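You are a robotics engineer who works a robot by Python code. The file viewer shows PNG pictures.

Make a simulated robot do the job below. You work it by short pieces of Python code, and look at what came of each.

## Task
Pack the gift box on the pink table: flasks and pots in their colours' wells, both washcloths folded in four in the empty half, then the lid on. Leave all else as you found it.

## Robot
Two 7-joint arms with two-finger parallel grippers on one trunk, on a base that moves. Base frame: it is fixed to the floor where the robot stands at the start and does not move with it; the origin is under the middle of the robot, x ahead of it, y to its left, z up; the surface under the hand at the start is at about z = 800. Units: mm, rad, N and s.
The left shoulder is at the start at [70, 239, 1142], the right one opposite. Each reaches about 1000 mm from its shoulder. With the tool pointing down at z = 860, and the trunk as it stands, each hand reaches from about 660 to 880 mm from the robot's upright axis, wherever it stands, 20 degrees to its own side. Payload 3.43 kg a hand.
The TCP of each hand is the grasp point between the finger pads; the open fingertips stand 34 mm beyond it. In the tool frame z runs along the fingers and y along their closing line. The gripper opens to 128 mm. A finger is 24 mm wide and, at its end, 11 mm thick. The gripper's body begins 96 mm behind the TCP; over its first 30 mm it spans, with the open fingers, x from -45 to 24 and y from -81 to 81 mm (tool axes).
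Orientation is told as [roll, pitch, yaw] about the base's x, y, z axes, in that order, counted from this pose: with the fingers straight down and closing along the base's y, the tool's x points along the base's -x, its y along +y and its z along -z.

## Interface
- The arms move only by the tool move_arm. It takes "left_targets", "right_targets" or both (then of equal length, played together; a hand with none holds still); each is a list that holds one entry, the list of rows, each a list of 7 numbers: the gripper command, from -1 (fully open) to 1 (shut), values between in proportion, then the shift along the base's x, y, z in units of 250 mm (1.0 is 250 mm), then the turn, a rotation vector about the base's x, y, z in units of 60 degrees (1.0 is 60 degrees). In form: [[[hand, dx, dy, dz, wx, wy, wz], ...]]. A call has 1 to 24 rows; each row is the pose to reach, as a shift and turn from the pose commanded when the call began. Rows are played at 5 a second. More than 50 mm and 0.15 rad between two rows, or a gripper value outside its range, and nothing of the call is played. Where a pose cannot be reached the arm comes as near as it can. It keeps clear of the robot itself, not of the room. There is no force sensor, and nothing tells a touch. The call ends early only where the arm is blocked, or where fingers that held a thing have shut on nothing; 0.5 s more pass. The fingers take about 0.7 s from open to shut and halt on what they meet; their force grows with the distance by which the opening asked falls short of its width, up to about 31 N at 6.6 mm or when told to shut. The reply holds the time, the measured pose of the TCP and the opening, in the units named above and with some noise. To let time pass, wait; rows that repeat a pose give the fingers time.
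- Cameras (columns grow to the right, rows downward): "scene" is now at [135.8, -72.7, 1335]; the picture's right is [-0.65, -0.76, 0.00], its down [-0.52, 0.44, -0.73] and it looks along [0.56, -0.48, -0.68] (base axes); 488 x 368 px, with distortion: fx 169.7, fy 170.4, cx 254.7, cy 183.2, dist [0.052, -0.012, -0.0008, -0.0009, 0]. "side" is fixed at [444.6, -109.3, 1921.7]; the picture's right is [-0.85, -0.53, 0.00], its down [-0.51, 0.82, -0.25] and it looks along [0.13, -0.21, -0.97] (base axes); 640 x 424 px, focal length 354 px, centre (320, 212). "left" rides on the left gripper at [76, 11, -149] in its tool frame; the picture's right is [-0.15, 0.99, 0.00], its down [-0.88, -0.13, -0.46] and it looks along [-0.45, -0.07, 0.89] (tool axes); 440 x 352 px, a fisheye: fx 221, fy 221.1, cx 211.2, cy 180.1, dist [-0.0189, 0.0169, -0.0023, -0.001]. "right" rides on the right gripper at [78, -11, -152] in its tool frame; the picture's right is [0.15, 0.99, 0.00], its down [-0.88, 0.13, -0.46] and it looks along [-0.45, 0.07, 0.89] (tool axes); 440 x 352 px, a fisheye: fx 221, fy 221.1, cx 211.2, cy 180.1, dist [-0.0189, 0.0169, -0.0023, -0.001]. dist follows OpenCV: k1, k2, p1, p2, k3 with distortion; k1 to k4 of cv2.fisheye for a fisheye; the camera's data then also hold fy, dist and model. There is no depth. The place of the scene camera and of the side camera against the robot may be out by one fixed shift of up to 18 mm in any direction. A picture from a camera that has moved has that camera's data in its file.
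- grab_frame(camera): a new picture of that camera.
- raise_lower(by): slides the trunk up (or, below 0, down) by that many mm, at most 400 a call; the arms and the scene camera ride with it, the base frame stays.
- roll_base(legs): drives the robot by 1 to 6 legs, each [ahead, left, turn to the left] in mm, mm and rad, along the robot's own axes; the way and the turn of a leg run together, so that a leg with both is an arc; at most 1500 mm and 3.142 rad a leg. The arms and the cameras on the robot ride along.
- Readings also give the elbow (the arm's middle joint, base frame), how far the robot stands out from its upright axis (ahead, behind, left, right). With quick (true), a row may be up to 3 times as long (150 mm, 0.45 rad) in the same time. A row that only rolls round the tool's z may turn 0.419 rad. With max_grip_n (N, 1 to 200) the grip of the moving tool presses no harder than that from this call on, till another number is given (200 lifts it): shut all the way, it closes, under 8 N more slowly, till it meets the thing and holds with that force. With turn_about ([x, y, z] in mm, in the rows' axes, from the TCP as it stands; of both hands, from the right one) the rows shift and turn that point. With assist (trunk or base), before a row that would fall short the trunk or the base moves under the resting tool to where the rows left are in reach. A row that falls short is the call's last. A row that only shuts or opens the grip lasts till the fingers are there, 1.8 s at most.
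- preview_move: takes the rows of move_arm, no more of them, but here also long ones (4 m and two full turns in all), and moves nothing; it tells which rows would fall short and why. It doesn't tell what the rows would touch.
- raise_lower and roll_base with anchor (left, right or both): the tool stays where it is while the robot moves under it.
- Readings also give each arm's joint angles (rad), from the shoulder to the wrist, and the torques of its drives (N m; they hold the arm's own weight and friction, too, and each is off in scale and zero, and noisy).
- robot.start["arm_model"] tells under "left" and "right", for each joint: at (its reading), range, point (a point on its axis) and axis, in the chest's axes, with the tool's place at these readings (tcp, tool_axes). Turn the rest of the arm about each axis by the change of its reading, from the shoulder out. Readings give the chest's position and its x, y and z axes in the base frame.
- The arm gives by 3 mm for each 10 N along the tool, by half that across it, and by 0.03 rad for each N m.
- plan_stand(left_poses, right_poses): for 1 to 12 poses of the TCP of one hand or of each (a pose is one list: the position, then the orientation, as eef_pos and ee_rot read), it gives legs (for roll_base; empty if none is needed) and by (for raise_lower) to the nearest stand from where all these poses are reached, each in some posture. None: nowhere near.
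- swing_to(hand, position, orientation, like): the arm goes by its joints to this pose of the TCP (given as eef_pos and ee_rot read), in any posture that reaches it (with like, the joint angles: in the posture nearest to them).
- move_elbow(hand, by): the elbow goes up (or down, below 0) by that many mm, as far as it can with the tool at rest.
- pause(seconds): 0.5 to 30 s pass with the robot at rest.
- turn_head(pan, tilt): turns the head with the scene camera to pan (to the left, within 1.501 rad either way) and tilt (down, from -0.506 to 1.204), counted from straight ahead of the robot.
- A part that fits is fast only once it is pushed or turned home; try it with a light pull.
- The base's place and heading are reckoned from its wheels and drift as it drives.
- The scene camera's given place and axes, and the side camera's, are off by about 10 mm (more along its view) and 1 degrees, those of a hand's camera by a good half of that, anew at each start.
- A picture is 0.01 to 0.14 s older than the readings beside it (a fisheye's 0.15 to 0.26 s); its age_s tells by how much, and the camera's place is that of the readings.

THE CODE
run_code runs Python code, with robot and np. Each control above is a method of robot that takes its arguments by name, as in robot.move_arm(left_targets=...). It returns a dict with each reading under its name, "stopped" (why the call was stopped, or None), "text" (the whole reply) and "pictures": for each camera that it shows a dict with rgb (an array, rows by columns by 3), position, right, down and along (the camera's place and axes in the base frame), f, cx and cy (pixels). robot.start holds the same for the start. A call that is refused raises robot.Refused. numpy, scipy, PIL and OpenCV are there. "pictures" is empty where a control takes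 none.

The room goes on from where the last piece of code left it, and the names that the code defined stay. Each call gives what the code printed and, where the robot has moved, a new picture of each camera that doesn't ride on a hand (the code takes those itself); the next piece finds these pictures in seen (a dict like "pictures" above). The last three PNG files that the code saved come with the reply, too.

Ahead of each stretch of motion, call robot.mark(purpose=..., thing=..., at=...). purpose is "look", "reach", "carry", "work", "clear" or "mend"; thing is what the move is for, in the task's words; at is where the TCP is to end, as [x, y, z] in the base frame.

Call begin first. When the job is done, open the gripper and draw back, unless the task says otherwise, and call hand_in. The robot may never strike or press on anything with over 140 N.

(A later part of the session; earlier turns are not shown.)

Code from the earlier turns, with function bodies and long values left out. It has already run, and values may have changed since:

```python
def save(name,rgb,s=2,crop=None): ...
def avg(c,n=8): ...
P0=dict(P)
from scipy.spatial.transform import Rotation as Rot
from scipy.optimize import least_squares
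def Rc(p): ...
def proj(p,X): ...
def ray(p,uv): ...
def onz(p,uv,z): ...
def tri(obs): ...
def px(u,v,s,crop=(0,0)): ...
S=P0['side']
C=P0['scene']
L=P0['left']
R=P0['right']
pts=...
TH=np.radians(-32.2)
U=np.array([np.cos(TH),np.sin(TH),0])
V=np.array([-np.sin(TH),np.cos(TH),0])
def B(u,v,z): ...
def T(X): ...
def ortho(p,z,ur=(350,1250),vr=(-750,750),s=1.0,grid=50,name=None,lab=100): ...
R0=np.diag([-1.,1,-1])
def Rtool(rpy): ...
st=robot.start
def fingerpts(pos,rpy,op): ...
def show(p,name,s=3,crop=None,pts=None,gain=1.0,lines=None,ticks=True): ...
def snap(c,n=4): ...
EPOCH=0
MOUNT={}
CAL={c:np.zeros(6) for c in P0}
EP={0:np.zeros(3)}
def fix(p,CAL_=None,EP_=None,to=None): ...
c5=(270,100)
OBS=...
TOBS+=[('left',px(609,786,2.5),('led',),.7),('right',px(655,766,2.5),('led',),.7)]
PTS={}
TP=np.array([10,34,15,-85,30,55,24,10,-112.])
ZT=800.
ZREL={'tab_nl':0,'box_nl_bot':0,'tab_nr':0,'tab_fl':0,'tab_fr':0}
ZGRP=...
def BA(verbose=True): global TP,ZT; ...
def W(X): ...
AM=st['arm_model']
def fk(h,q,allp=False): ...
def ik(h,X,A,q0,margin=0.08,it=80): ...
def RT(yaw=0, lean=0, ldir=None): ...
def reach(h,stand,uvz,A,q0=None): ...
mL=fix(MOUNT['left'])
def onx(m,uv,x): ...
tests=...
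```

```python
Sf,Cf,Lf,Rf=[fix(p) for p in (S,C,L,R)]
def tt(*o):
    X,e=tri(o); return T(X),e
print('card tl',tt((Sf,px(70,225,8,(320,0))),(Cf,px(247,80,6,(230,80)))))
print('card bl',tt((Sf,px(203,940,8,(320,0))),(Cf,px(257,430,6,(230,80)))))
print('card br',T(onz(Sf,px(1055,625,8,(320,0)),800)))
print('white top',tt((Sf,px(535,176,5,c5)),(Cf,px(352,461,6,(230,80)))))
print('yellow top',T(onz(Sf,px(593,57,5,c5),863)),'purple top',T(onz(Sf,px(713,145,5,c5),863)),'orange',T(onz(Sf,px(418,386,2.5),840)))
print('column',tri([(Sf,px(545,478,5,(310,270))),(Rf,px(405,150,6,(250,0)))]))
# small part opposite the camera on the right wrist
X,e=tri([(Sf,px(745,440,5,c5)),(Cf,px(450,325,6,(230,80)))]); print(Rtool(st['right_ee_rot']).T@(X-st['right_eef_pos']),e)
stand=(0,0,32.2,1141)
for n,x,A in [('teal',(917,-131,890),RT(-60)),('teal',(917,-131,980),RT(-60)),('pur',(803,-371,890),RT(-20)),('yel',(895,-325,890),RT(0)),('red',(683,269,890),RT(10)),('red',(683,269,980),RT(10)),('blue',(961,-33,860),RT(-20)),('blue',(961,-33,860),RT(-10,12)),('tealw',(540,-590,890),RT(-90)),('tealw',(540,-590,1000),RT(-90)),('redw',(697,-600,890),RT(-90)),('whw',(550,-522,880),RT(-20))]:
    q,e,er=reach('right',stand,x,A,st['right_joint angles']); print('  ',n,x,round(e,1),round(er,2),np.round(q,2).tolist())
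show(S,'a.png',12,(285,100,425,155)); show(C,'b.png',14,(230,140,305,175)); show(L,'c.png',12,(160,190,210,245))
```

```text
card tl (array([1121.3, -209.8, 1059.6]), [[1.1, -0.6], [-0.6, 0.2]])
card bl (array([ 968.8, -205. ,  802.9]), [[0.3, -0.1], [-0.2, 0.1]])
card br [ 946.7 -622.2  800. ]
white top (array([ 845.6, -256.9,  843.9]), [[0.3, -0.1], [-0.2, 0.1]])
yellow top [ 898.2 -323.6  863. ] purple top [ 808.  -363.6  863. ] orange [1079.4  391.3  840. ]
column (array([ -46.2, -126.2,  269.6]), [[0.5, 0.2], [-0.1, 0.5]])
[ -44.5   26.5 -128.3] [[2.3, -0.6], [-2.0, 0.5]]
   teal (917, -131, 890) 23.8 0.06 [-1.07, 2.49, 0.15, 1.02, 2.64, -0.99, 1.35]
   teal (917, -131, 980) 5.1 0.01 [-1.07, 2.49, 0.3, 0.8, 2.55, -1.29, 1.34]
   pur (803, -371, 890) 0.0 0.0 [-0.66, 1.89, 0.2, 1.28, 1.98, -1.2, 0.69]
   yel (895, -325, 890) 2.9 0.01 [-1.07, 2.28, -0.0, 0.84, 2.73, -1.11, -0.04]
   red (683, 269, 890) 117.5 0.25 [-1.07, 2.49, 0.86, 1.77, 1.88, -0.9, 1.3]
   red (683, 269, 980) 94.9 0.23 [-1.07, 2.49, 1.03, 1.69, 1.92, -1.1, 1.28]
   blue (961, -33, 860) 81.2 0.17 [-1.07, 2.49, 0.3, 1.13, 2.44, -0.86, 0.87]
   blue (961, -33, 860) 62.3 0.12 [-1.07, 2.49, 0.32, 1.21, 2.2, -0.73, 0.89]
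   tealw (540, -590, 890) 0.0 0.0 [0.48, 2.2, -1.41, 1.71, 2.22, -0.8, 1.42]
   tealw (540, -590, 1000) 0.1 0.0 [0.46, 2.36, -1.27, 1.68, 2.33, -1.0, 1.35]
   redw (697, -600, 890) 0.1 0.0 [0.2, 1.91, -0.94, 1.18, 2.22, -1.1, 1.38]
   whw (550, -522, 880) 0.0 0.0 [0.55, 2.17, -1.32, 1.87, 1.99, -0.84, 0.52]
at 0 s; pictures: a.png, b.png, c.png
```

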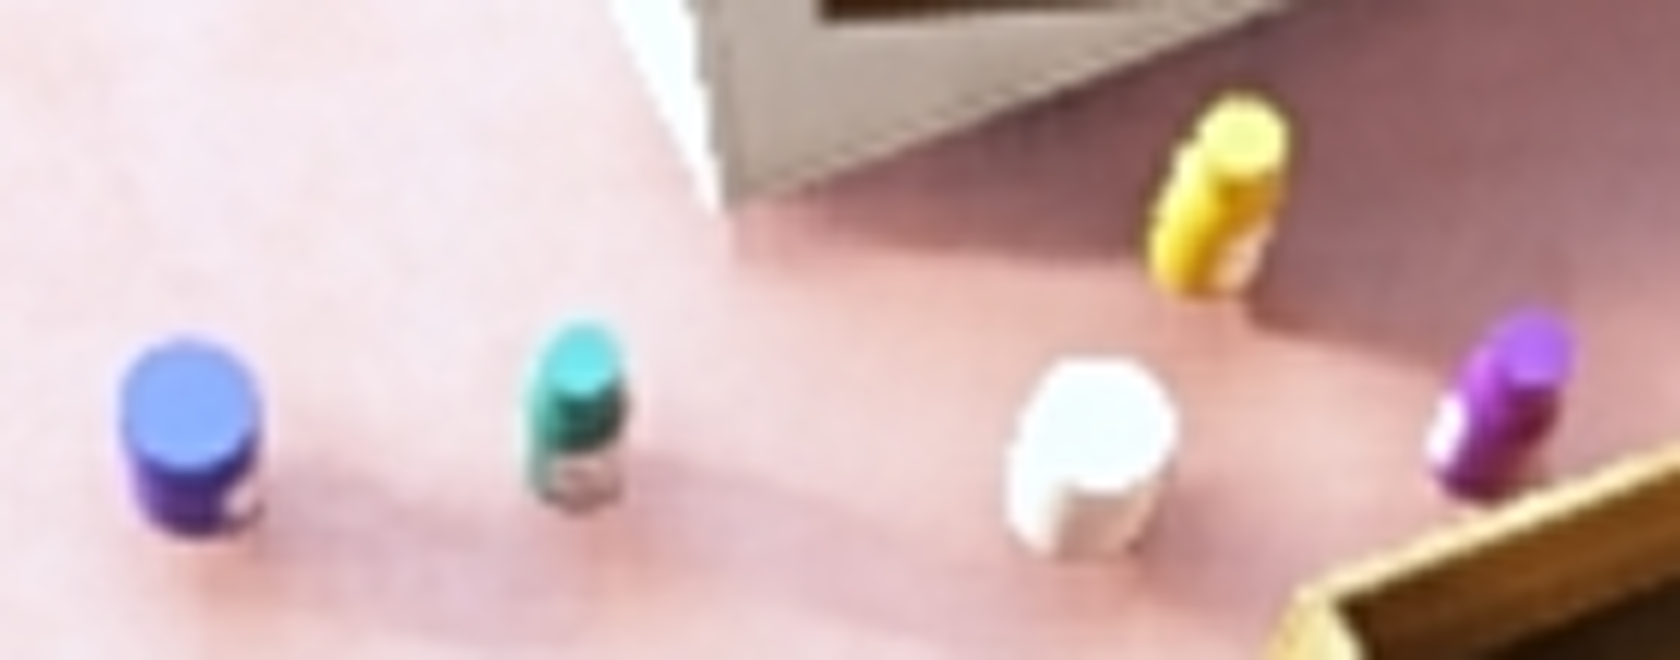

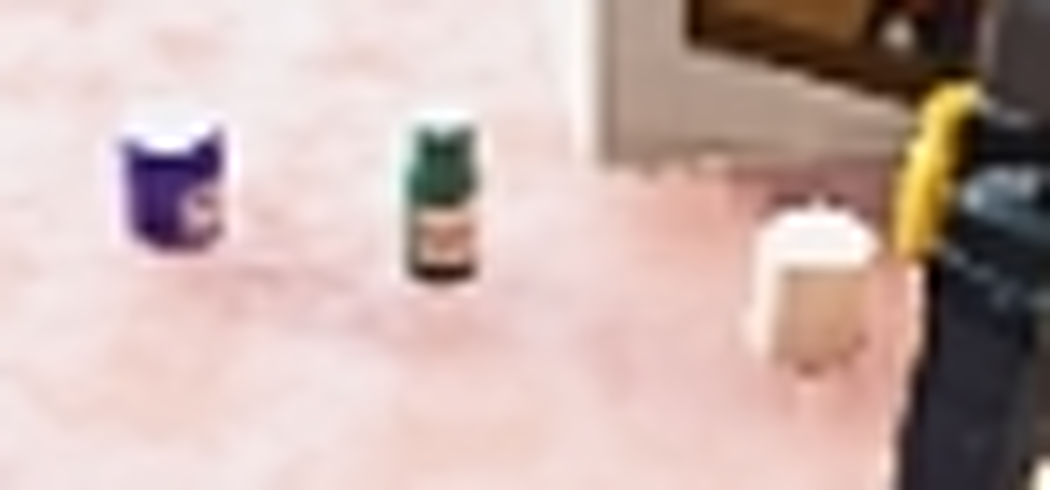

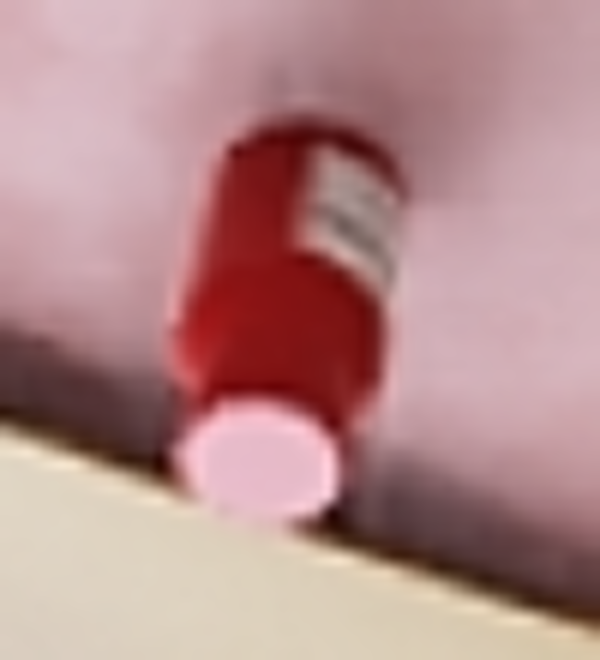

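```python
from scipy.spatial.transform import Slerp
LAST=robot.start
CMD={h:[np.array(st[h+'_eef_pos'],float),Rtool([0,0,0]),-1.0] for h in ('left','right')}
def G(op): return float(np.clip(1-op/64.,-1,1))
def meas(h,r=None):
    r=r or LAST; return np.array(r[h+'_eef_pos'],float),Rtool(r[h+'_ee_rot'])
def ang(A,Bm): return np.linalg.norm(Rot.from_matrix(Bm@A.T).as_rotvec())
def dense(h,wps,rad=50):
    # wps: (uvz, R or None, grip or None); corners are rounded
    Pp=[CMD[h][0]];Rr=[CMD[h][1]];Gg=[CMD[h][2]]
    for w in wps:
        Pp.append(B(*w[0]) if w[0] is not None else Pp[-1]); Rr.append(w[1] if len(w)>1 and w[1] is not None else Rr[-1]); Gg.append(w[2] if len(w)>2 and w[2] is not None else Gg[-1])
    Pp=np.array(Pp); n=len(Pp)
    seg=np.array([max(np.linalg.norm(Pp[i+1]-Pp[i]),330*ang(Rr[i],Rr[i+1]),1e-3) for i in range(n-1)]); s=np.r_[0,np.cumsum(seg)]
    ss=np.linspace(0,s[-1],600); sl=Slerp(s,Rot.from_matrix(np.array(Rr)))
    lin=lambda t:np.stack([np.interp(t,s,Pp[:,k]) for k in range(3)],-1)
    X=lin(ss)
    for i in range(1,n-1):
        r=min(rad,seg[i-1]*(.5 if i>1 else .8),seg[i]*(.5 if i<n-2 else .8)); m=np.abs(ss-s[i])<r
        t=((ss[m]-s[i]+r)/(2*r))[:,None]; X[m]=(1-t)**2*lin(s[i]-r)+2*t*(1-t)*Pp[i]+t*t*lin(s[i]+r)
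    Q=sl(np.clip(ss,0,s[-1])); g=np.interp(ss,s,Gg)
    d=np.maximum(np.linalg.norm(np.diff(X,axis=0),axis=1),330*(Q[1:]*Q[:-1].inv()).magnitude())+1e-9
    return X,Q,g,np.r_[0,np.cumsum(d)]
def ease(n,a=1.5,b=2.0):
    t=np.arange(n)+.5; w=np.minimum(1,np.minimum(t/a,(n-t)/b)); return np.cumsum(w)/w.sum()
def plan(left=None,right=None,v=44,rad=50,n=None,nmin=1):
    D={h:dense(h,w,rad) for h,w in (('left',left),('right',right)) if w}
    Lm=max(d[3][-1] for d in D.values())
    if n is None:
        n=nmin
        while np.diff(np.r_[0,ease(n)]).max()*Lm>v: n+=1
    out={}
    for h,(X,Q,g,c) in D.items():
        idx=np.interp(ease(n)*c[-1],c,np.arange(len(c))); k=np.arange(len(c)); sl=Slerp(k,Q)
        out[h]=[(np.array([np.interp(i,k,X[:,j]) for j in range(3)]),sl(min(i,k[-1])).as_matrix(),float(np.interp(i,k,g))) for i in idx]
    return out
def rows(h,poses):
    p0,A0,_=CMD[h]
    return [[float(np.clip(g,-1,1))]+((p-p0)/250).tolist()+(Rot.from_matrix(A@A0.T).as_rotvec()/np.radians(60)).tolist() for p,A,g in poses]
def status():
    for h in ('left','right'):
        p,A=meas(h); print(h,'uvz',T(p),'err',T(p-CMD[h][0]),'rot err %.3f'%ang(A,CMD[h][1]),'open',LAST[h+'_opening'],'q',LAST[h+'_joint angles'],'tq',LAST[h+'_joint torques'])
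    print('clock',LAST['clock'],'chest',LAST['chest position'],'stopped',LAST['stopped'])
def play(out,quiet=False,**kw):
    global LAST
    n=len(next(iter(out.values()))); k=int(np.ceil(n/24)); m=int(np.ceil(n/k))
    for i in range(0,n,m):
        r=robot.move_arm(**{h+'_targets':[rows(h,ps[i:i+m])] for h,ps in out.items()},**kw); LAST=r; bad=False
        for h,ps in out.items():
            CMD[h]=list(ps[i:i+m][-1]); p,A=meas(h)
            if r['stopped'] or np.linalg.norm(p-CMD[h][0])>12: bad=True
        if bad:
            print(r['text']); status(); raise RuntimeError('move ended off its aim')
    if not quiet: status()
    return r
def go(left=None,right=None,v=44,rad=50,n=None,nmin=1,quiet=False,**kw): return play(plan(left,right,v,rad,n,nmin),quiet,**kw)
def prev(left=None,right=None,n=12):
    out=plan(left,right,n=n); r=robot.preview_move(**{h+'_targets':[rows(h,ps)] for h,ps in out.items()}); print(r['text'])
def mark(purpose,thing,uvz): robot.mark(purpose=purpose,thing=thing,at=[float(round(x,1)) for x in B(*uvz)])
prev(right=[((917,-131,970),RT(-30)),((917,-131,880),)])
prev(right=[((961,-33,960),RT(-10,10)),((961,-33,860),)])
prev(left=[((300,520,1020),RT(32))],right=[((683,269,970),RT(10)),((683,269,880),)])
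prev(right=[((917,-131,970),RT(-30)),((540,-590,1000),RT(-90)),((540,-590,885),)],n=20)
```

```text
every row is in reach
every row is in reach
every row is in reach
every row is in reach
at 0 s; pictures: scene, side
```

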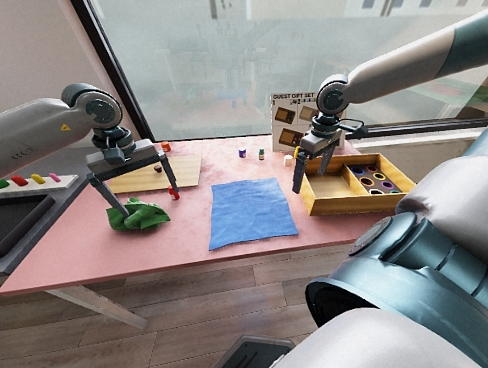

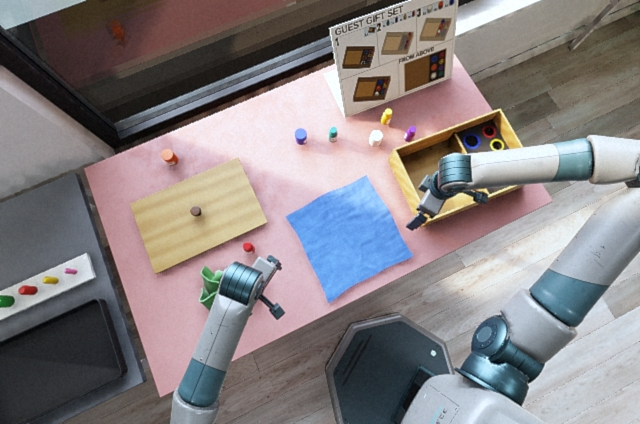

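```python
mark('reach','purple flask',(808,-364,882))
go(right=[((790,-355,972),RT(-45),G(52)),((808,-364,945),)])
R1=snap('right'); R1['tag']='R1'; S1=snap('side',2); C1=snap('scene',2)
show(fix(R1),'a.png',3,pts=[B(808,-364,863),B(808,-364,800),B(898,-324,863),B(845.6,-257,844)]+list(PTS.values()))
```

```text
left uvz [538.8 262.9 974.8] err [-0.1 -0.2  0.1] rot err 0.003 open 127.9 q [1.581, 0.117, -1.391, 1.503, -1.574, 1.751, -1.756] tq [29.58, -1.91, 10.12, 0.18, 0.24, -0.08, -0.33]
right uvz [ 807.1 -364.   946.2] err [-0.9  0.   1.2] rot err 0.002 open 51.1 q [-0.469, 2.042, -0.066, 1.316, 2.166, -1.169, 1.07] tq [12.95, 23.7, 7.64, -2.9, -0.1, -0.27, 0.02]
clock 4.0 chest [4.3, -2.8, 1141.8] stopped None
at 4 s; pictures: scene, side, a.png
```

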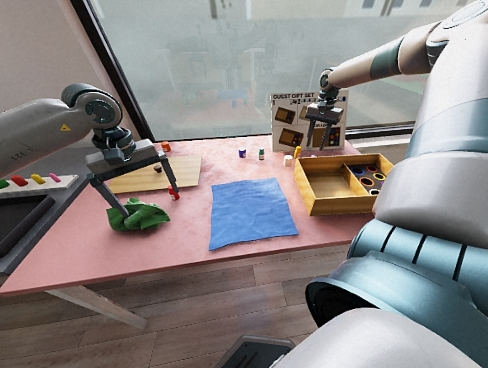

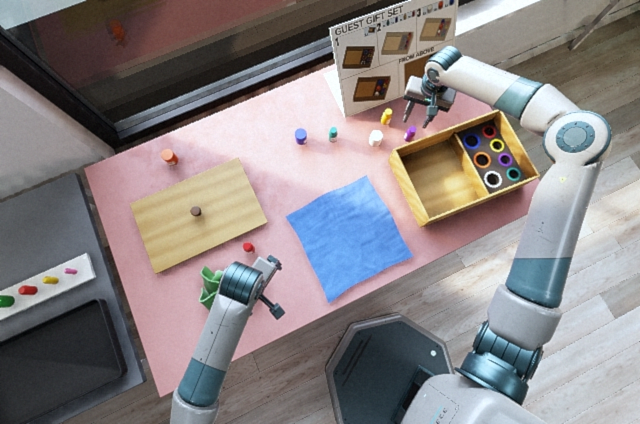

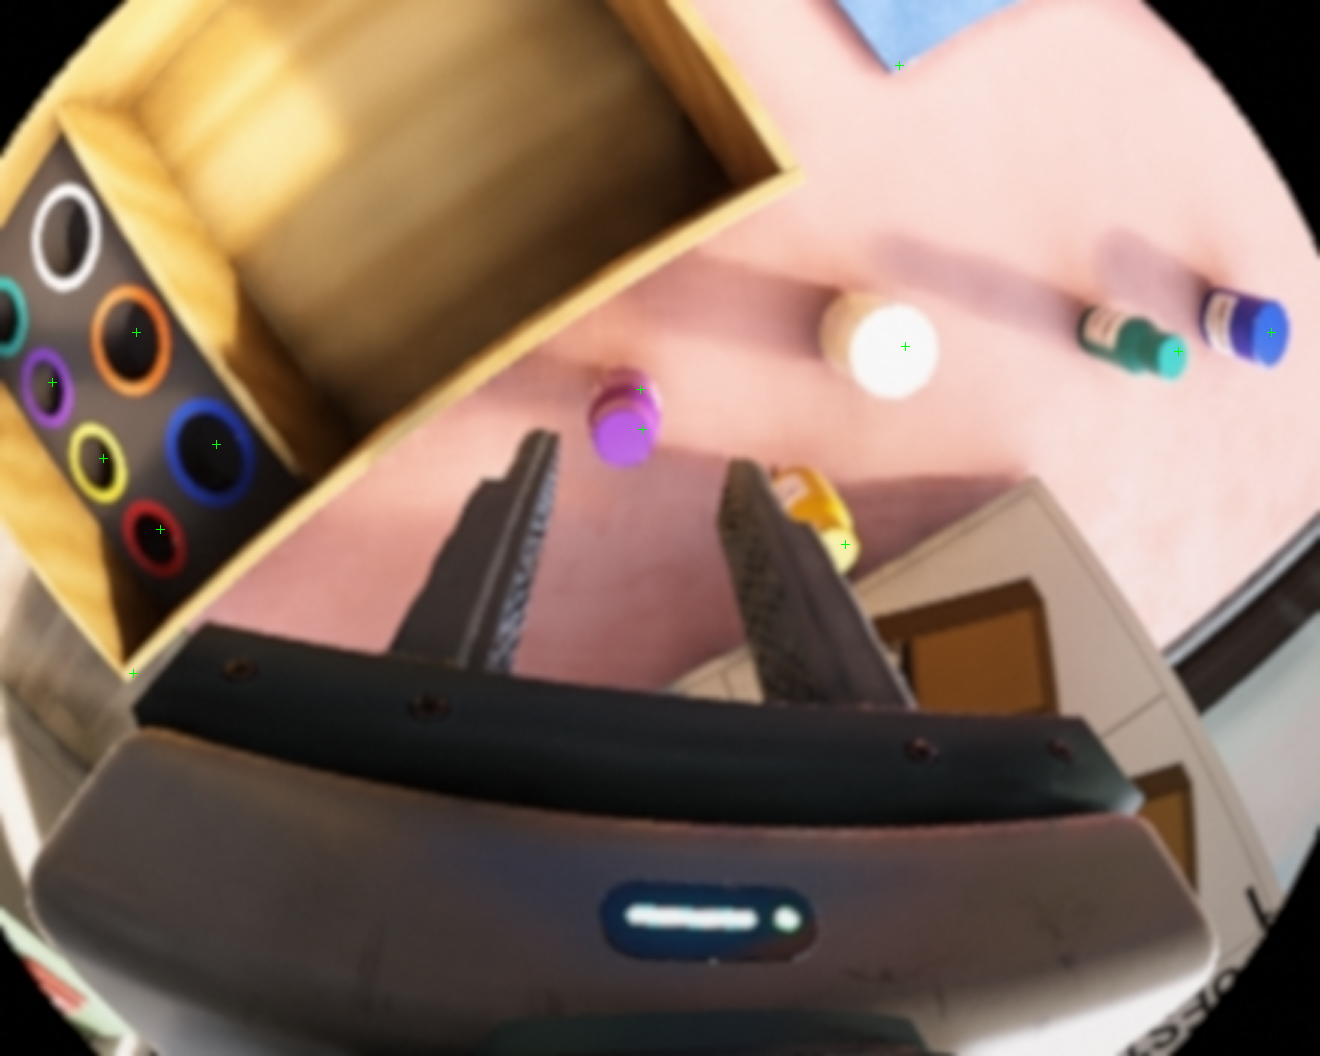

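```python
from scipy.ndimage import map_coordinates
def samp(p,X):
    uv=proj(p,X); return np.stack([map_coordinates(p['rgb'][...,k].astype(np.float32),[uv[...,1],uv[...,0]],order=1,mode='nearest') for k in range(3)],-1)
def circ(p,X,r,mode='edge',win=4,ax=(U,V),amask=None,fixr=False):
    # fit a circle of about radius r round X in the plane spanned by ax; returns centre, radius, rms
    X=np.array(X,float); th=np.radians(np.arange(0,360,7.5))
    if amask is not None: th=th[amask(np.degrees(th))]
    e=np.cos(th)[:,None]*ax[0]+np.sin(th)[:,None]*ax[1]; r0=r
    for it in range(4):
        w=win if it<2 else min(win,3)
        rr=np.arange(-w,w+.01,.2); c=samp(p,X+e[:,None,:]*(r+rr)[None,:,None])
        if mode=='edge':
            g=np.linalg.norm(np.gradient(c,axis=1),axis=-1)
        else:
            g=c.max(-1)
        g=g-g.min(1,keepdims=True); m=g.max(1,keepdims=True)+1e-6; wt=np.clip(g/m-.5,0,1)
        d=(wt*rr).sum(1)/(wt.sum(1)+1e-9); A=np.c_[np.cos(th),np.sin(th),np.ones(len(th))*(0 if fixr else 1)]; ww=np.sqrt(np.clip(m[:,0]/np.median(m),0,1)); w0=ww.copy()
        for k in range(6):
            s=np.linalg.lstsq(A*ww[:,None],d*ww,rcond=None)[0]; rs=d-A@s; ww=w0/np.sqrt(1+(rs/.5)**2)
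        X=X+s[0]*ax[0]+s[1]*ax[1]; r+=s[2]
    return X,r,float(np.median(np.abs(rs)))
def ring(X,r,ax=(U,V)): 
    t=np.linspace(0,2*np.pi,40)[:,None]; return X+r*(np.cos(t)*ax[0]+np.sin(t)*ax[1])
def addc(p,name,uv0,z,r,mode,sig=.3,win=4,**kw):
    q=fix(p); X=onz(q,uv0,z) if len(uv0)==2 else np.array(uv0); X,r,e=circ(q,X,r,mode,win,**kw); uv=proj(q,X)
    OBS[:]=[o for o in OBS if not (o[0] is p and o[2]==name)]; OBS.append((p,uv,name,sig)); print(p['cam'],name,T(X),'r %.1f e %.2f'%(r,e)); return ring(X,r)
ln=[]
for n,uv,r in [('wh_well',(66,238),23),('or_well',(132,340),23),('blue_well',(209,452),23),('pur_well',(48,388),18),('yel_well',(97,463),18),('red_well',(154,538),18)]:
    ln.append(addc(R1,n,px(*uv,3),840.6,r,'ring',win=5))
for n,uv,z,r in [('pur_top',(623,437),863,11),('white_top',(894,351),842,19),('teal_top',(1171,357),863,11),('bluepot_top',(1271,333),842,19)]:
    ln.append(addc(R1,n,px(*uv,3),z,r,'edge',win=3))
show(fix(R1),'a.png',3,lines=ln)
ln=[]
for n,uv,r in [('wh_well',(492.5,179.5),23),('or_well',(482,160),23),('blue_well',(471.5,141),23),('teal_well',(514,174),18),('pur_well',(505.5,160),18),('yel_well',(497,145.5),18),('red_well',(488.5,131.5),18)]:
    ln.append(addc(S1,n,uv,840.6,r,'ring',win=6,sig=.2))
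show(fix(S1),'b.png',8,(365,90,550,235),lines=ln)
show(fix(R1),'c.png',8,(150,100,320,210))
```

```text
right wh_well [ 549.4 -527.7  840.6] r 24.5 e 0.14
right or_well [ 621.  -532.8  840.6] r 24.5 e 0.12
right blue_well [ 692.8 -537.8  840.6] r 24.5 e 0.09
right pur_well [ 589.5 -601.3  840.6] r 19.4 e 0.18
right yel_well [ 643.4 -605.2  840.6] r 19.5 e 0.20
right red_well [ 697.2 -609.2  840.6] r 19.4 e 0.16
right pur_top [ 807.  -371.8  863. ] r 11.1 e 0.16
right white_top [ 846.1 -261.8  842. ] r 20.2 e 0.18
right teal_top [ 915.5 -138.   863. ] r 10.2 e 0.17
right bluepot_top [959.9 -36.5 842. ] r 18.9 e 0.44
side wh_well [ 550.8 -519.7  840.6] r 24.4 e 0.26
side or_well [ 622.3 -524.5  840.6] r 24.4 e 0.15
side blue_well [ 694.4 -529.4  840.6] r 24.4 e 0.25
side teal_well [ 537.2 -589.1  840.6] r 19.4 e 0.14
side pur_well [ 591.1 -592.7  840.6] r 19.2 e 0.19
side yel_well [ 644.9 -596.4  840.6] r 19.4 e 0.22
side red_well [ 698.9 -600.1  840.6] r 19.3 e 0.18
at 4 s; pictures: a.png, b.png, c.png
```

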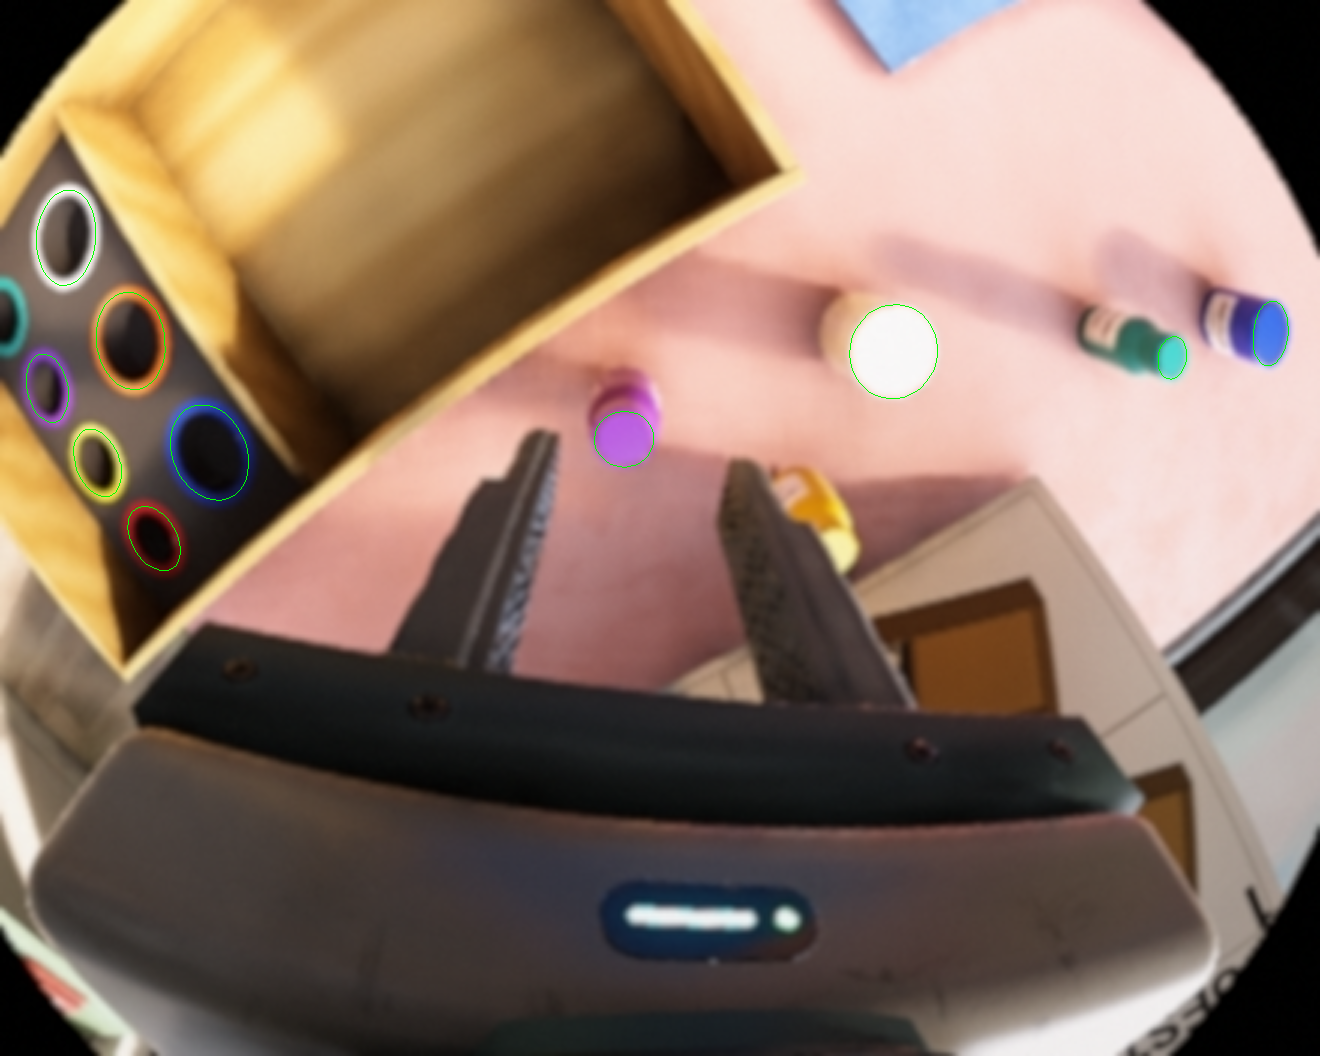

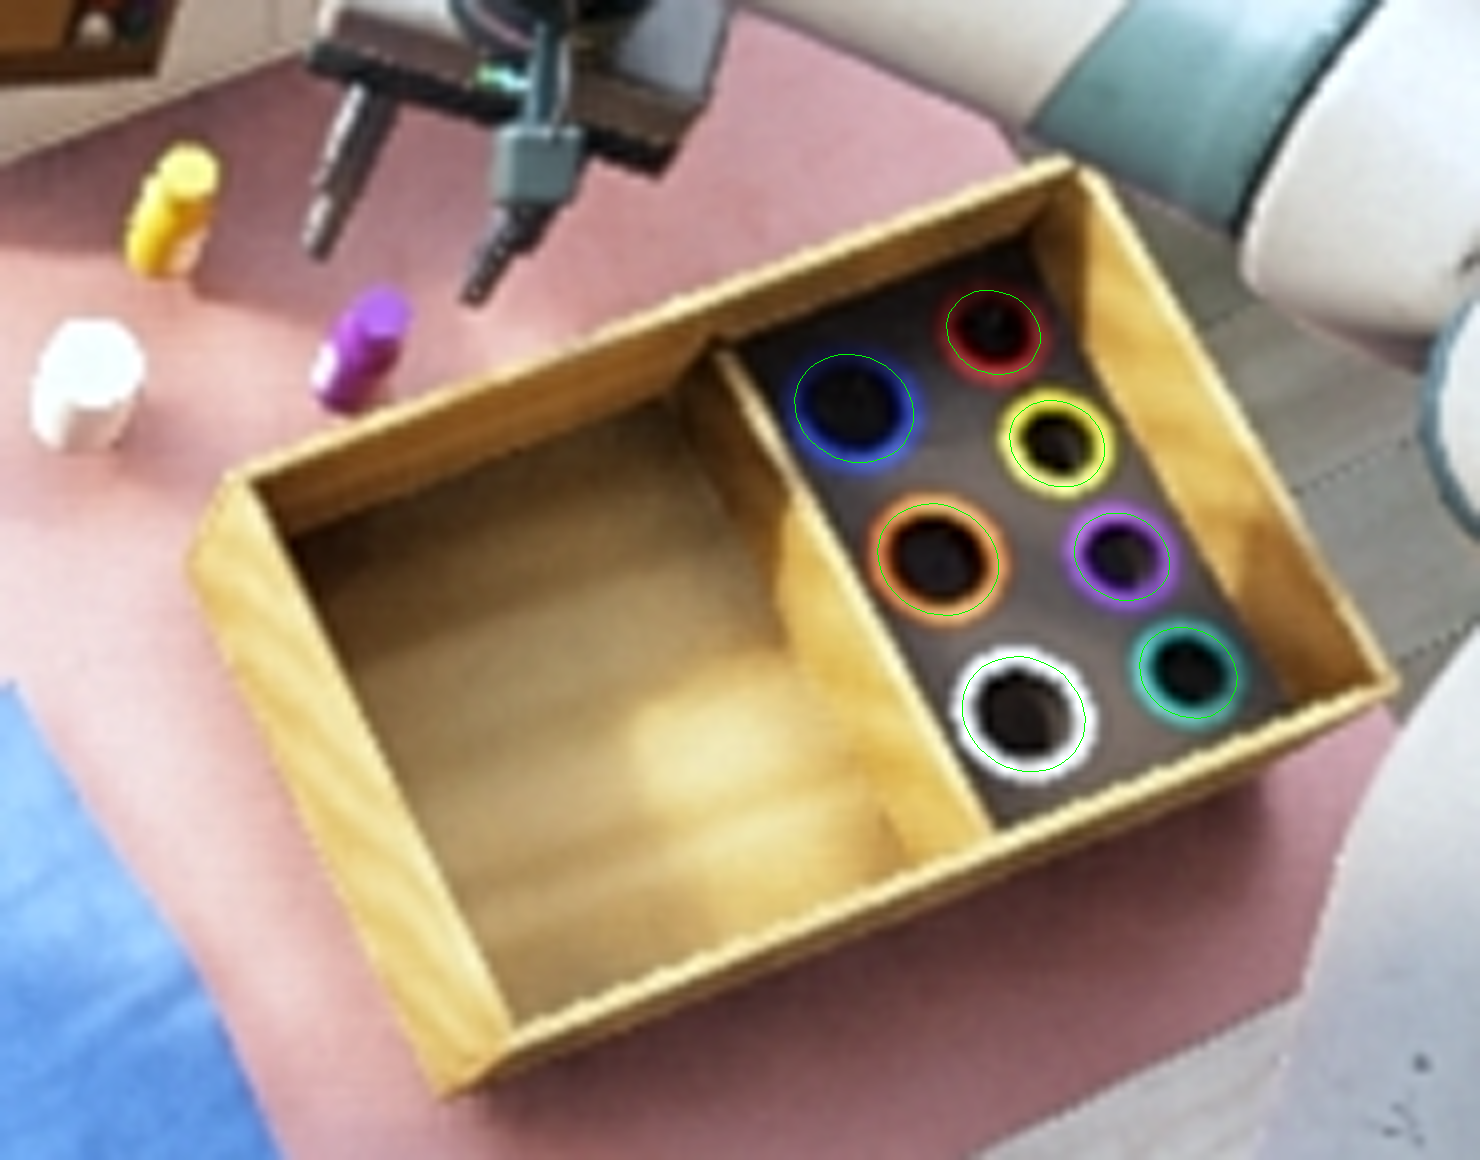

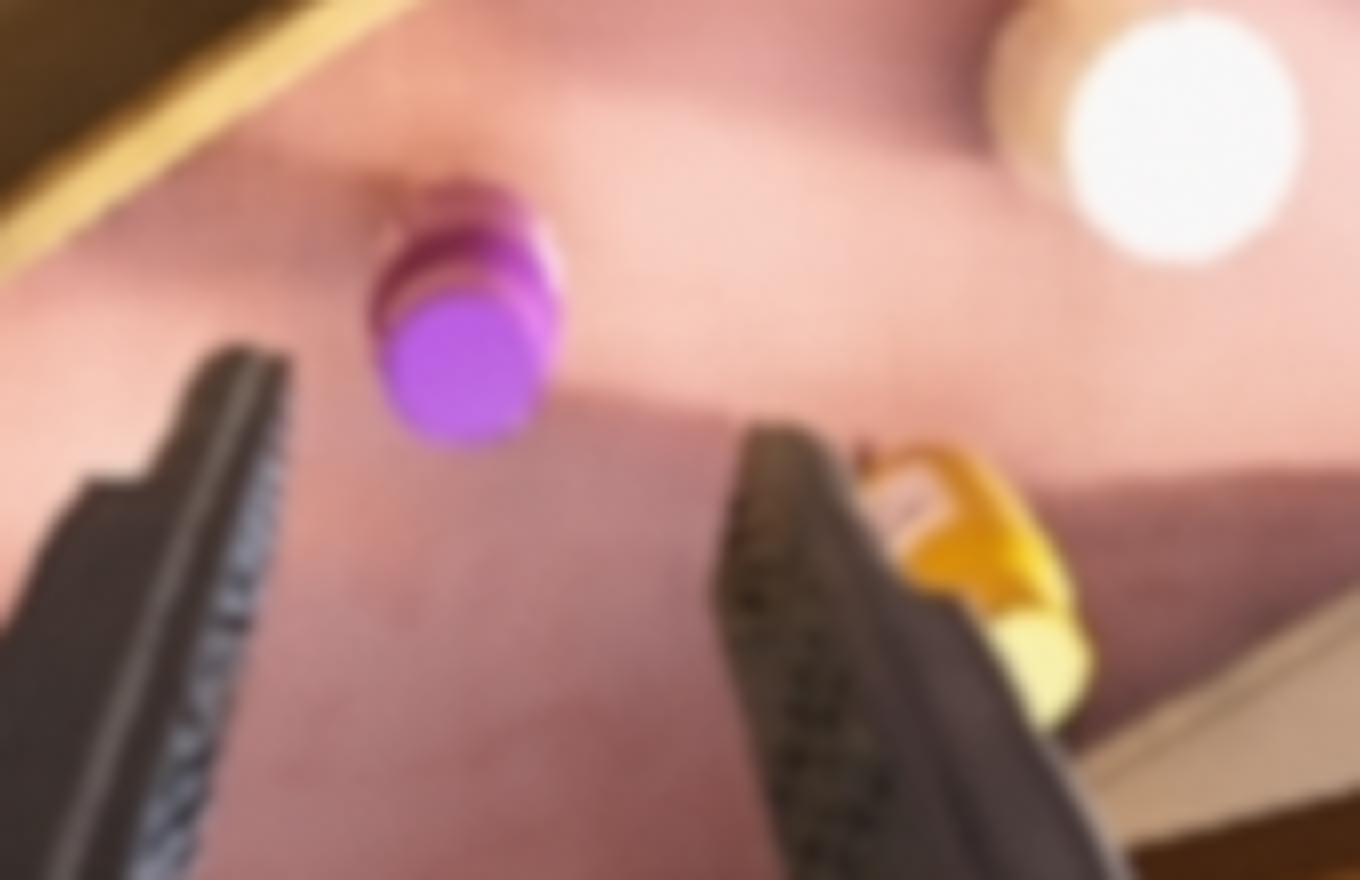

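```python
for n,r in [('wh_well',24.4),('or_well',24.4),('blue_well',24.4),('pur_well',19.4),('yel_well',19.4)]:
    uv={'wh_well':(160,45),'or_well':(99,145),'blue_well':(56,238),'pur_well':(65,62),'yel_well':(29,131)}[n]
    addc(R,n,px(*uv,2.5),840.6,r,'ring',win=5,sig=.3)
for n,r in [('or_well',24.4),('blue_well',24.4),('pur_well',19.4),('yel_well',19.4),('red_well',19.4)]:
    addc(C,n,PTS[n],840.6,r,'ring',win=6,sig=.3)
OBS[:]=[o for o in OBS if not (o[0] is S and o[2].endswith('well')) and not (o[0] is C and o[2] in('bluepot_top','teal_top')) and not (o[0] is S and o[2] in ('box_nl_top','bluepot_top','teal_top'))]
c12=(285,100); c8=(365,90)
OBS+=[(S,px(188,405,12,c12),'bluepot_top',.25),(S,px(584,358,12,c12),'teal_top',.25),(S,px(1107,424,12,c12),'white_top',.3),(S,px(1243,135,12,c12),'yel_top',.25),(S,px(1535,347,12,c12),'pur_top',.3),
 (S1,px(228,478,8,c8),'box_fl_top',.5),(R1,px(806,176,3),'box_fl_top',.5),(S1,px(497,1052,8,c8),'box_nl_top',.7),(S1,px(1402,684,8,c8),'box_nr_top',.4),(R1,px(124,680,3),'box_fr_top',.5),
 (R1,px(891,74,3),'blue_fr',.5),(R1,px(1033,476,3),'card_bl',.5),(S,px(203,940,8,(320,0)),'card_bl',.5),(C,px(257,430,6,(230,80)),'card_bl',.6),(R1,px(1030,668,8,(150,100)),'yel_top',.7),(C,px(815,237,14,(230,140)),'white_top',.5)]
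TOBS+=[('right',px(292,357,8,(150,100)),('tip',1,-1,51.1),.6),('right',px(745,425,8,(150,100)),('tip',1,1,51.1),.6),('right',px(712,590,8,(150,100)),('tip',-1,1,51.1),.7)]
BA()
```

```text
right wh_well [ 550.8 -522.4  840.6] r 24.3 e 0.09
right or_well [ 622.5 -527.5  840.6] r 24.4 e 0.15
right blue_well [ 694.4 -532.6  840.6] r 24.3 e 0.23
right pur_well [ 591.  -594.4  840.6] r 19.1 e 0.30
right yel_well [ 644.9 -598.6  840.6] r 19.4 e 0.21
scene or_well [ 622.4 -525.4  840.6] r 24.9 e 0.73
scene blue_well [ 699.3 -525.8  840.6] r 30.9 e 0.53
scene pur_well [ 591.7 -593.7  840.6] r 20.6 e 1.09
scene yel_well [ 645.2 -596.7  840.6] r 19.8 e 0.53
scene red_well [ 697.3 -600.   840.6] r 19.4 e 0.75
  res left  bluepot_top [-0.8  0.9]
  res scene  blue_well [1.4 0.5]
  res side  box_nl_top [ 1.4 -0.6]
  res right ('tip', 1, -1, 51.1) [0.9 0.7]
cost 41.96191072806379 ZT 793.9785117879369 3.4447469980878282 TP [  10.5   34.1   23.  -104.6   28.1   51.2   24.4    6.4 -127.9] EP {0: array([0., 0., 0.])}
scene [ 5.   5.7  4.4 -3.6  7.4 -0.3] [3.3 4.4 1.5 6.  3.5 2.6]
side [-3.2 -3.5  5.6  2.9 -1.9  1.8] [4.4 6.6 2.6 5.6 3.7 1.9]
left [ -6.8  -2.1 -13.2 -12.3   1.3  -0.8] [0.3 1.  1.2 4.5 2.2 1.9]
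right [ -2.4   8.1   0.  -19.8  -3.4  -4.5] [0.5 0.8 1.2 2.8 2.1 1.7]
blue_fl [734.9 124.3 799.6] [2.1 2.1 3.9]
blue_fr [ 746.8 -176.5  802.6] [0.9 0.9 2. ]
blue_nl [429.2 116.4 797.8] [1.2 0.9 2.2]
blue_nr [ 442.3 -183.7  803.2] [0.9 1.1 2.7]
blue_well [ 691.5 -534.2  842.1] [0.5 0.5 1.6]
bluepot_top [960.3 -35.1 843.2] [1.3 1.  1.8]
box_fl_top [ 761.8 -266.5  892.2] [0.6 0.6 2.1]
box_fr_top [ 736.4 -646.4  892.3] [1.5 2.  2.1]
box_nl_bot [ 515.3 -257.5  794. ] [1.8 2.9 3.5]
box_nl_top [ 514.7 -249.8  892.2] [0.7 0.7 2.1]
box_nr_top [ 489.8 -631.3  892.3] [1.5 2.  2.1]
card_bl [ 968.1 -209.6  800.8] [2.  1.1 3. ]
g1 [566.5 262.1 802.9] [1.9 0.8 4.8]
g2 [593.9 450.8 867.8] [6.2 3.1 7. ]
knob_top [870.3 375.4 825.7] [3.7 1.7 6. ]
lid_fr [988.8 183.4 804. ] [3.1 2.1 5.2]
lid_nr [745.1 184.3 804. ] [3.  2.  5.2]
or_well [ 619.7 -529.7  842.1] [0.5 0.5 1.6]
pur_top [ 806.4 -371.   862. ] [0.6 1.5 4.6]
pur_well [ 588.1 -597.7  842.1] [0.6 0.6 1.6]
red_top [684.7 268.3 861.7] [2.9 1.3 4.1]
red_well [ 695.6 -604.9  842.1] [0.7 0.7 1.6]
tab_nl [403.9 670.  793.9] [2.5 3.8 3.4]
teal_top [ 917.2 -135.2  861.7] [1.1 0.8 1.7]
teal_well [ 534.  -594.3  842.1] [0.9 1.  1.6]
wh_well [ 548.  -525.   842.1] [0.5 0.6 1.6]
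white_top [ 844.7 -261.   844.3] [0.9 0.6 2.3]
yel_top [ 896.9 -328.2  864.4] [1.2 1.6 3.2]
yel_well [ 642.  -601.2  842.1] [0.6 0.6 1.6]
at 4 s; pictures: none, as the robot has not moved
```

```python
OBS[:]=[o for o in OBS if not (o[0] is C and o[2]=='blue_well')]
mark('reach','purple flask',(806.8,-371,881))
go(right=[((806.8,-371,920),),((806.8,-371,880.5),)],v=25)
R2=snap('right'); R2['tag']='R2'
ln=[addc(R2,'pur_top',PTS['pur_top'],0,11,'edge',win=3)]
show(fix(R2),'a.png',8,(150,100,320,210),lines=ln)
show(fix(R2),'b.png',3,pts=list(PTS.values()))
```

```text
left uvz [538.8 263.  974.8] err [-0.  -0.1  0.1] rot err 0.003 open 127.9 q [1.581, 0.117, -1.391, 1.503, -1.574, 1.751, -1.756] tq [29.39, -1.86, 10.93, -0.14, 0.29, -0.2, -0.19]
right uvz [ 805.2 -370.7  882.2] err [-1.6  0.3  1.7] rot err 0.002 open 51.1 q [-0.595, 1.99, -0.024, 1.319, 2.133, -1.07, 1.073] tq [12.59, 21.55, 8.21, -2.58, -0.12, -0.15, 0.02]
clock 5.3 chest [4.5, -3.0, 1141.8] stopped None
right pur_top [ 805.4 -370.2  862. ] r 10.9 e 0.29
at 5 s; pictures: scene, side, a.png, b.png
```

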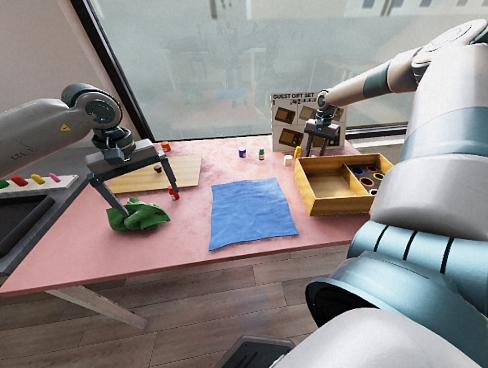

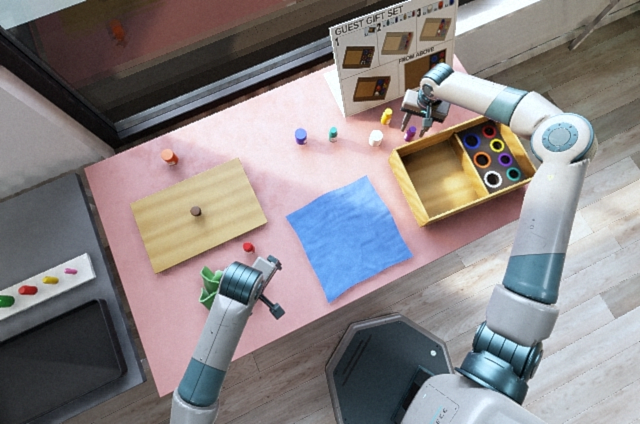

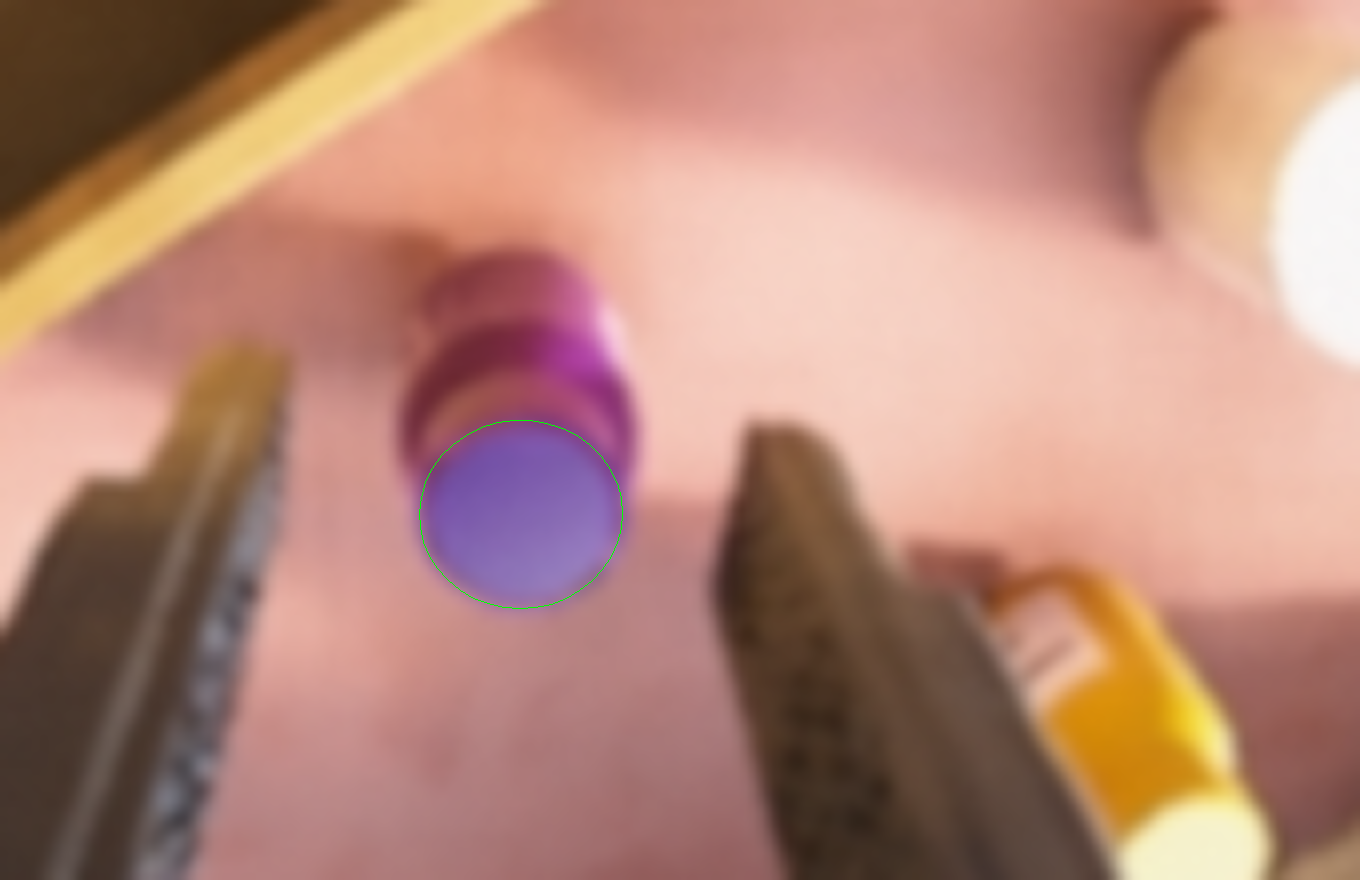

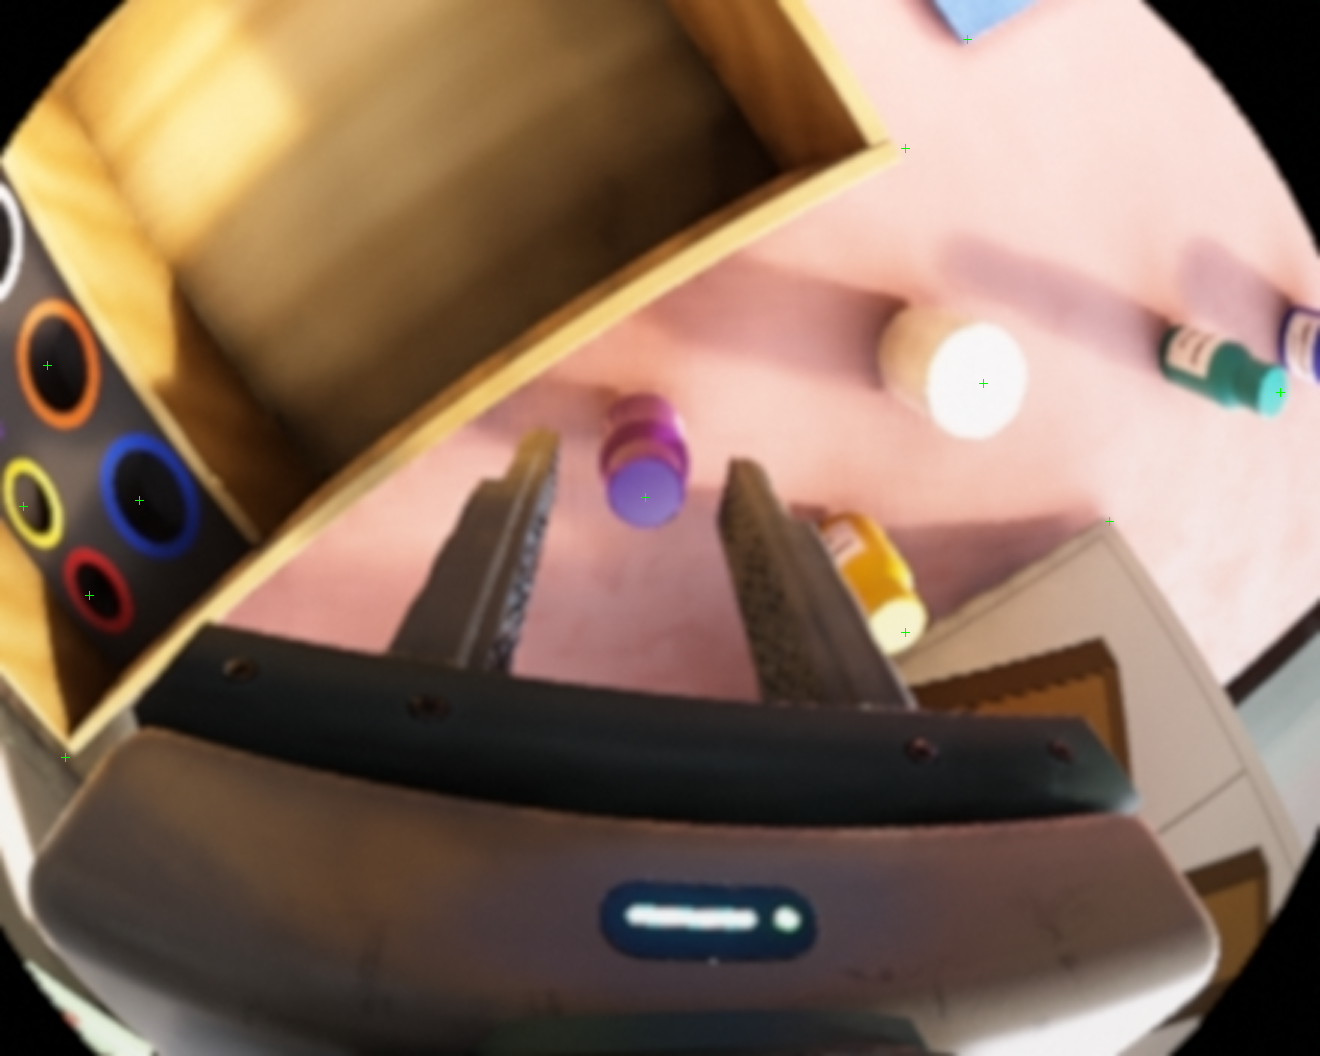

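```python
for i in range(3):
    r=robot.grab_frame(camera='right'); p=r['pictures']['right']; print(r['text'][:200].replace('\n',' | '),p['age_s'],T(p['position']),T(R2['position']))
R3=snap('right'); R3['tag']='R3'
for p in (R2,R3):
    for n,r in [('or_well',24.4),('blue_well',24.4),('yel_well',19.4),('red_well',19.4)]:
        X,rr,e=circ(fix(p),PTS[n],r,'ring',7); print(n,T(X),T(PTS[n]),rr,e)
```

```text
taken 0.221 [ 742.  -324.6 1034.9] [ 742.  -324.6 1034.9]
taken 0.221 [ 742.  -324.6 1034.9] [ 742.  -324.6 1034.9]
taken 0.221 [ 742.  -324.6 1034.9] [ 742.  -324.6 1034.9]
or_well [ 623.9 -525.3  842.1] [ 619.7 -529.7  842.1] 23.751645022361476 0.06121434030735422
blue_well [ 693.8 -529.6  842.1] [ 691.5 -534.2  842.1] 23.590505353484048 0.11287880924789431
yel_well [ 645.9 -594.6  842.1] [ 642.  -601.2  842.1] 18.780647502949975 0.11397158919552232
red_well [ 698.  -597.9  842.1] [ 695.6 -604.9  842.1] 18.713886411417914 0.15441386757860753
or_well [ 623.9 -525.3  842.1] [ 619.7 -529.7  842.1] 23.744096367329515 0.06619948770433291
blue_well [ 693.8 -529.6  842.1] [ 691.5 -534.2  842.1] 23.583228044331364 0.11323400236611567
yel_well [ 645.9 -594.6  842.1] [ 642.  -601.2  842.1] 18.787453840852383 0.09736591936274508
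red_well [ 698.  -597.9  842.1] [ 695.6 -604.9  842.1] 18.730911829443286 0.16562870762451176
at 5 s; pictures: none, as the robot has not moved
```

```python
def settle(t=0.5):
    global LAST
    LAST=robot.pause(seconds=t)
settle(); status()
R3=snap('right'); R3['tag']='R3'
OBS[:]=[o for o in OBS if o[0] is not R2]
ln=[]
for n,r in [('or_well',24.4),('blue_well',24.4),('yel_well',19.4),('red_well',19.4)]: ln.append(addc(R3,n,PTS[n],0,r,'ring',win=7))
for n,r in [('pur_top',11),('white_top',20),('teal_top',10.5)]: ln.append(addc(R3,n,PTS[n],0,r,'edge',win=4))
show(fix(R3),'b.png',3,pts=list(PTS.values()),lines=ln)
```

```text
left uvz [538.8 263.1 974.8] err [-0.1 -0.1  0.1] rot err 0.003 open 127.9 q [1.581, 0.117, -1.391, 1.503, -1.574, 1.751, -1.756] tq [29.82, -3.4, 10.62, 0.31, 0.24, -0.17, -0.34]
right uvz [ 805.2 -370.6  882.1] err [-1.6  0.4  1.6] rot err 0.001 open 51.1 q [-0.595, 1.99, -0.024, 1.319, 2.133, -1.07, 1.073] tq [13.49, 21.52, 7.91, -2.74, 0.03, -0.23, 0.01]
clock 5.8 chest [4.4, -2.9, 1141.8] stopped None
right or_well [ 621.5 -529.3  842.1] r 24.2 e 0.10
right blue_well [ 692.9 -533.6  842.1] r 24.1 e 0.11
right yel_well [ 643.8 -600.1  842.1] r 19.2 e 0.24
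right red_well [ 697.3 -603.2  842.1] r 19.1 e 0.15
right pur_top [ 806.9 -371.3  862. ] r 10.9 e 0.20
right white_top [ 845.4 -261.3  844.3] r 19.7 e 0.20
right teal_top [ 917.9 -136.1  861.7] r 10.4 e 0.18
at 6 s; pictures: scene, side, b.png
```

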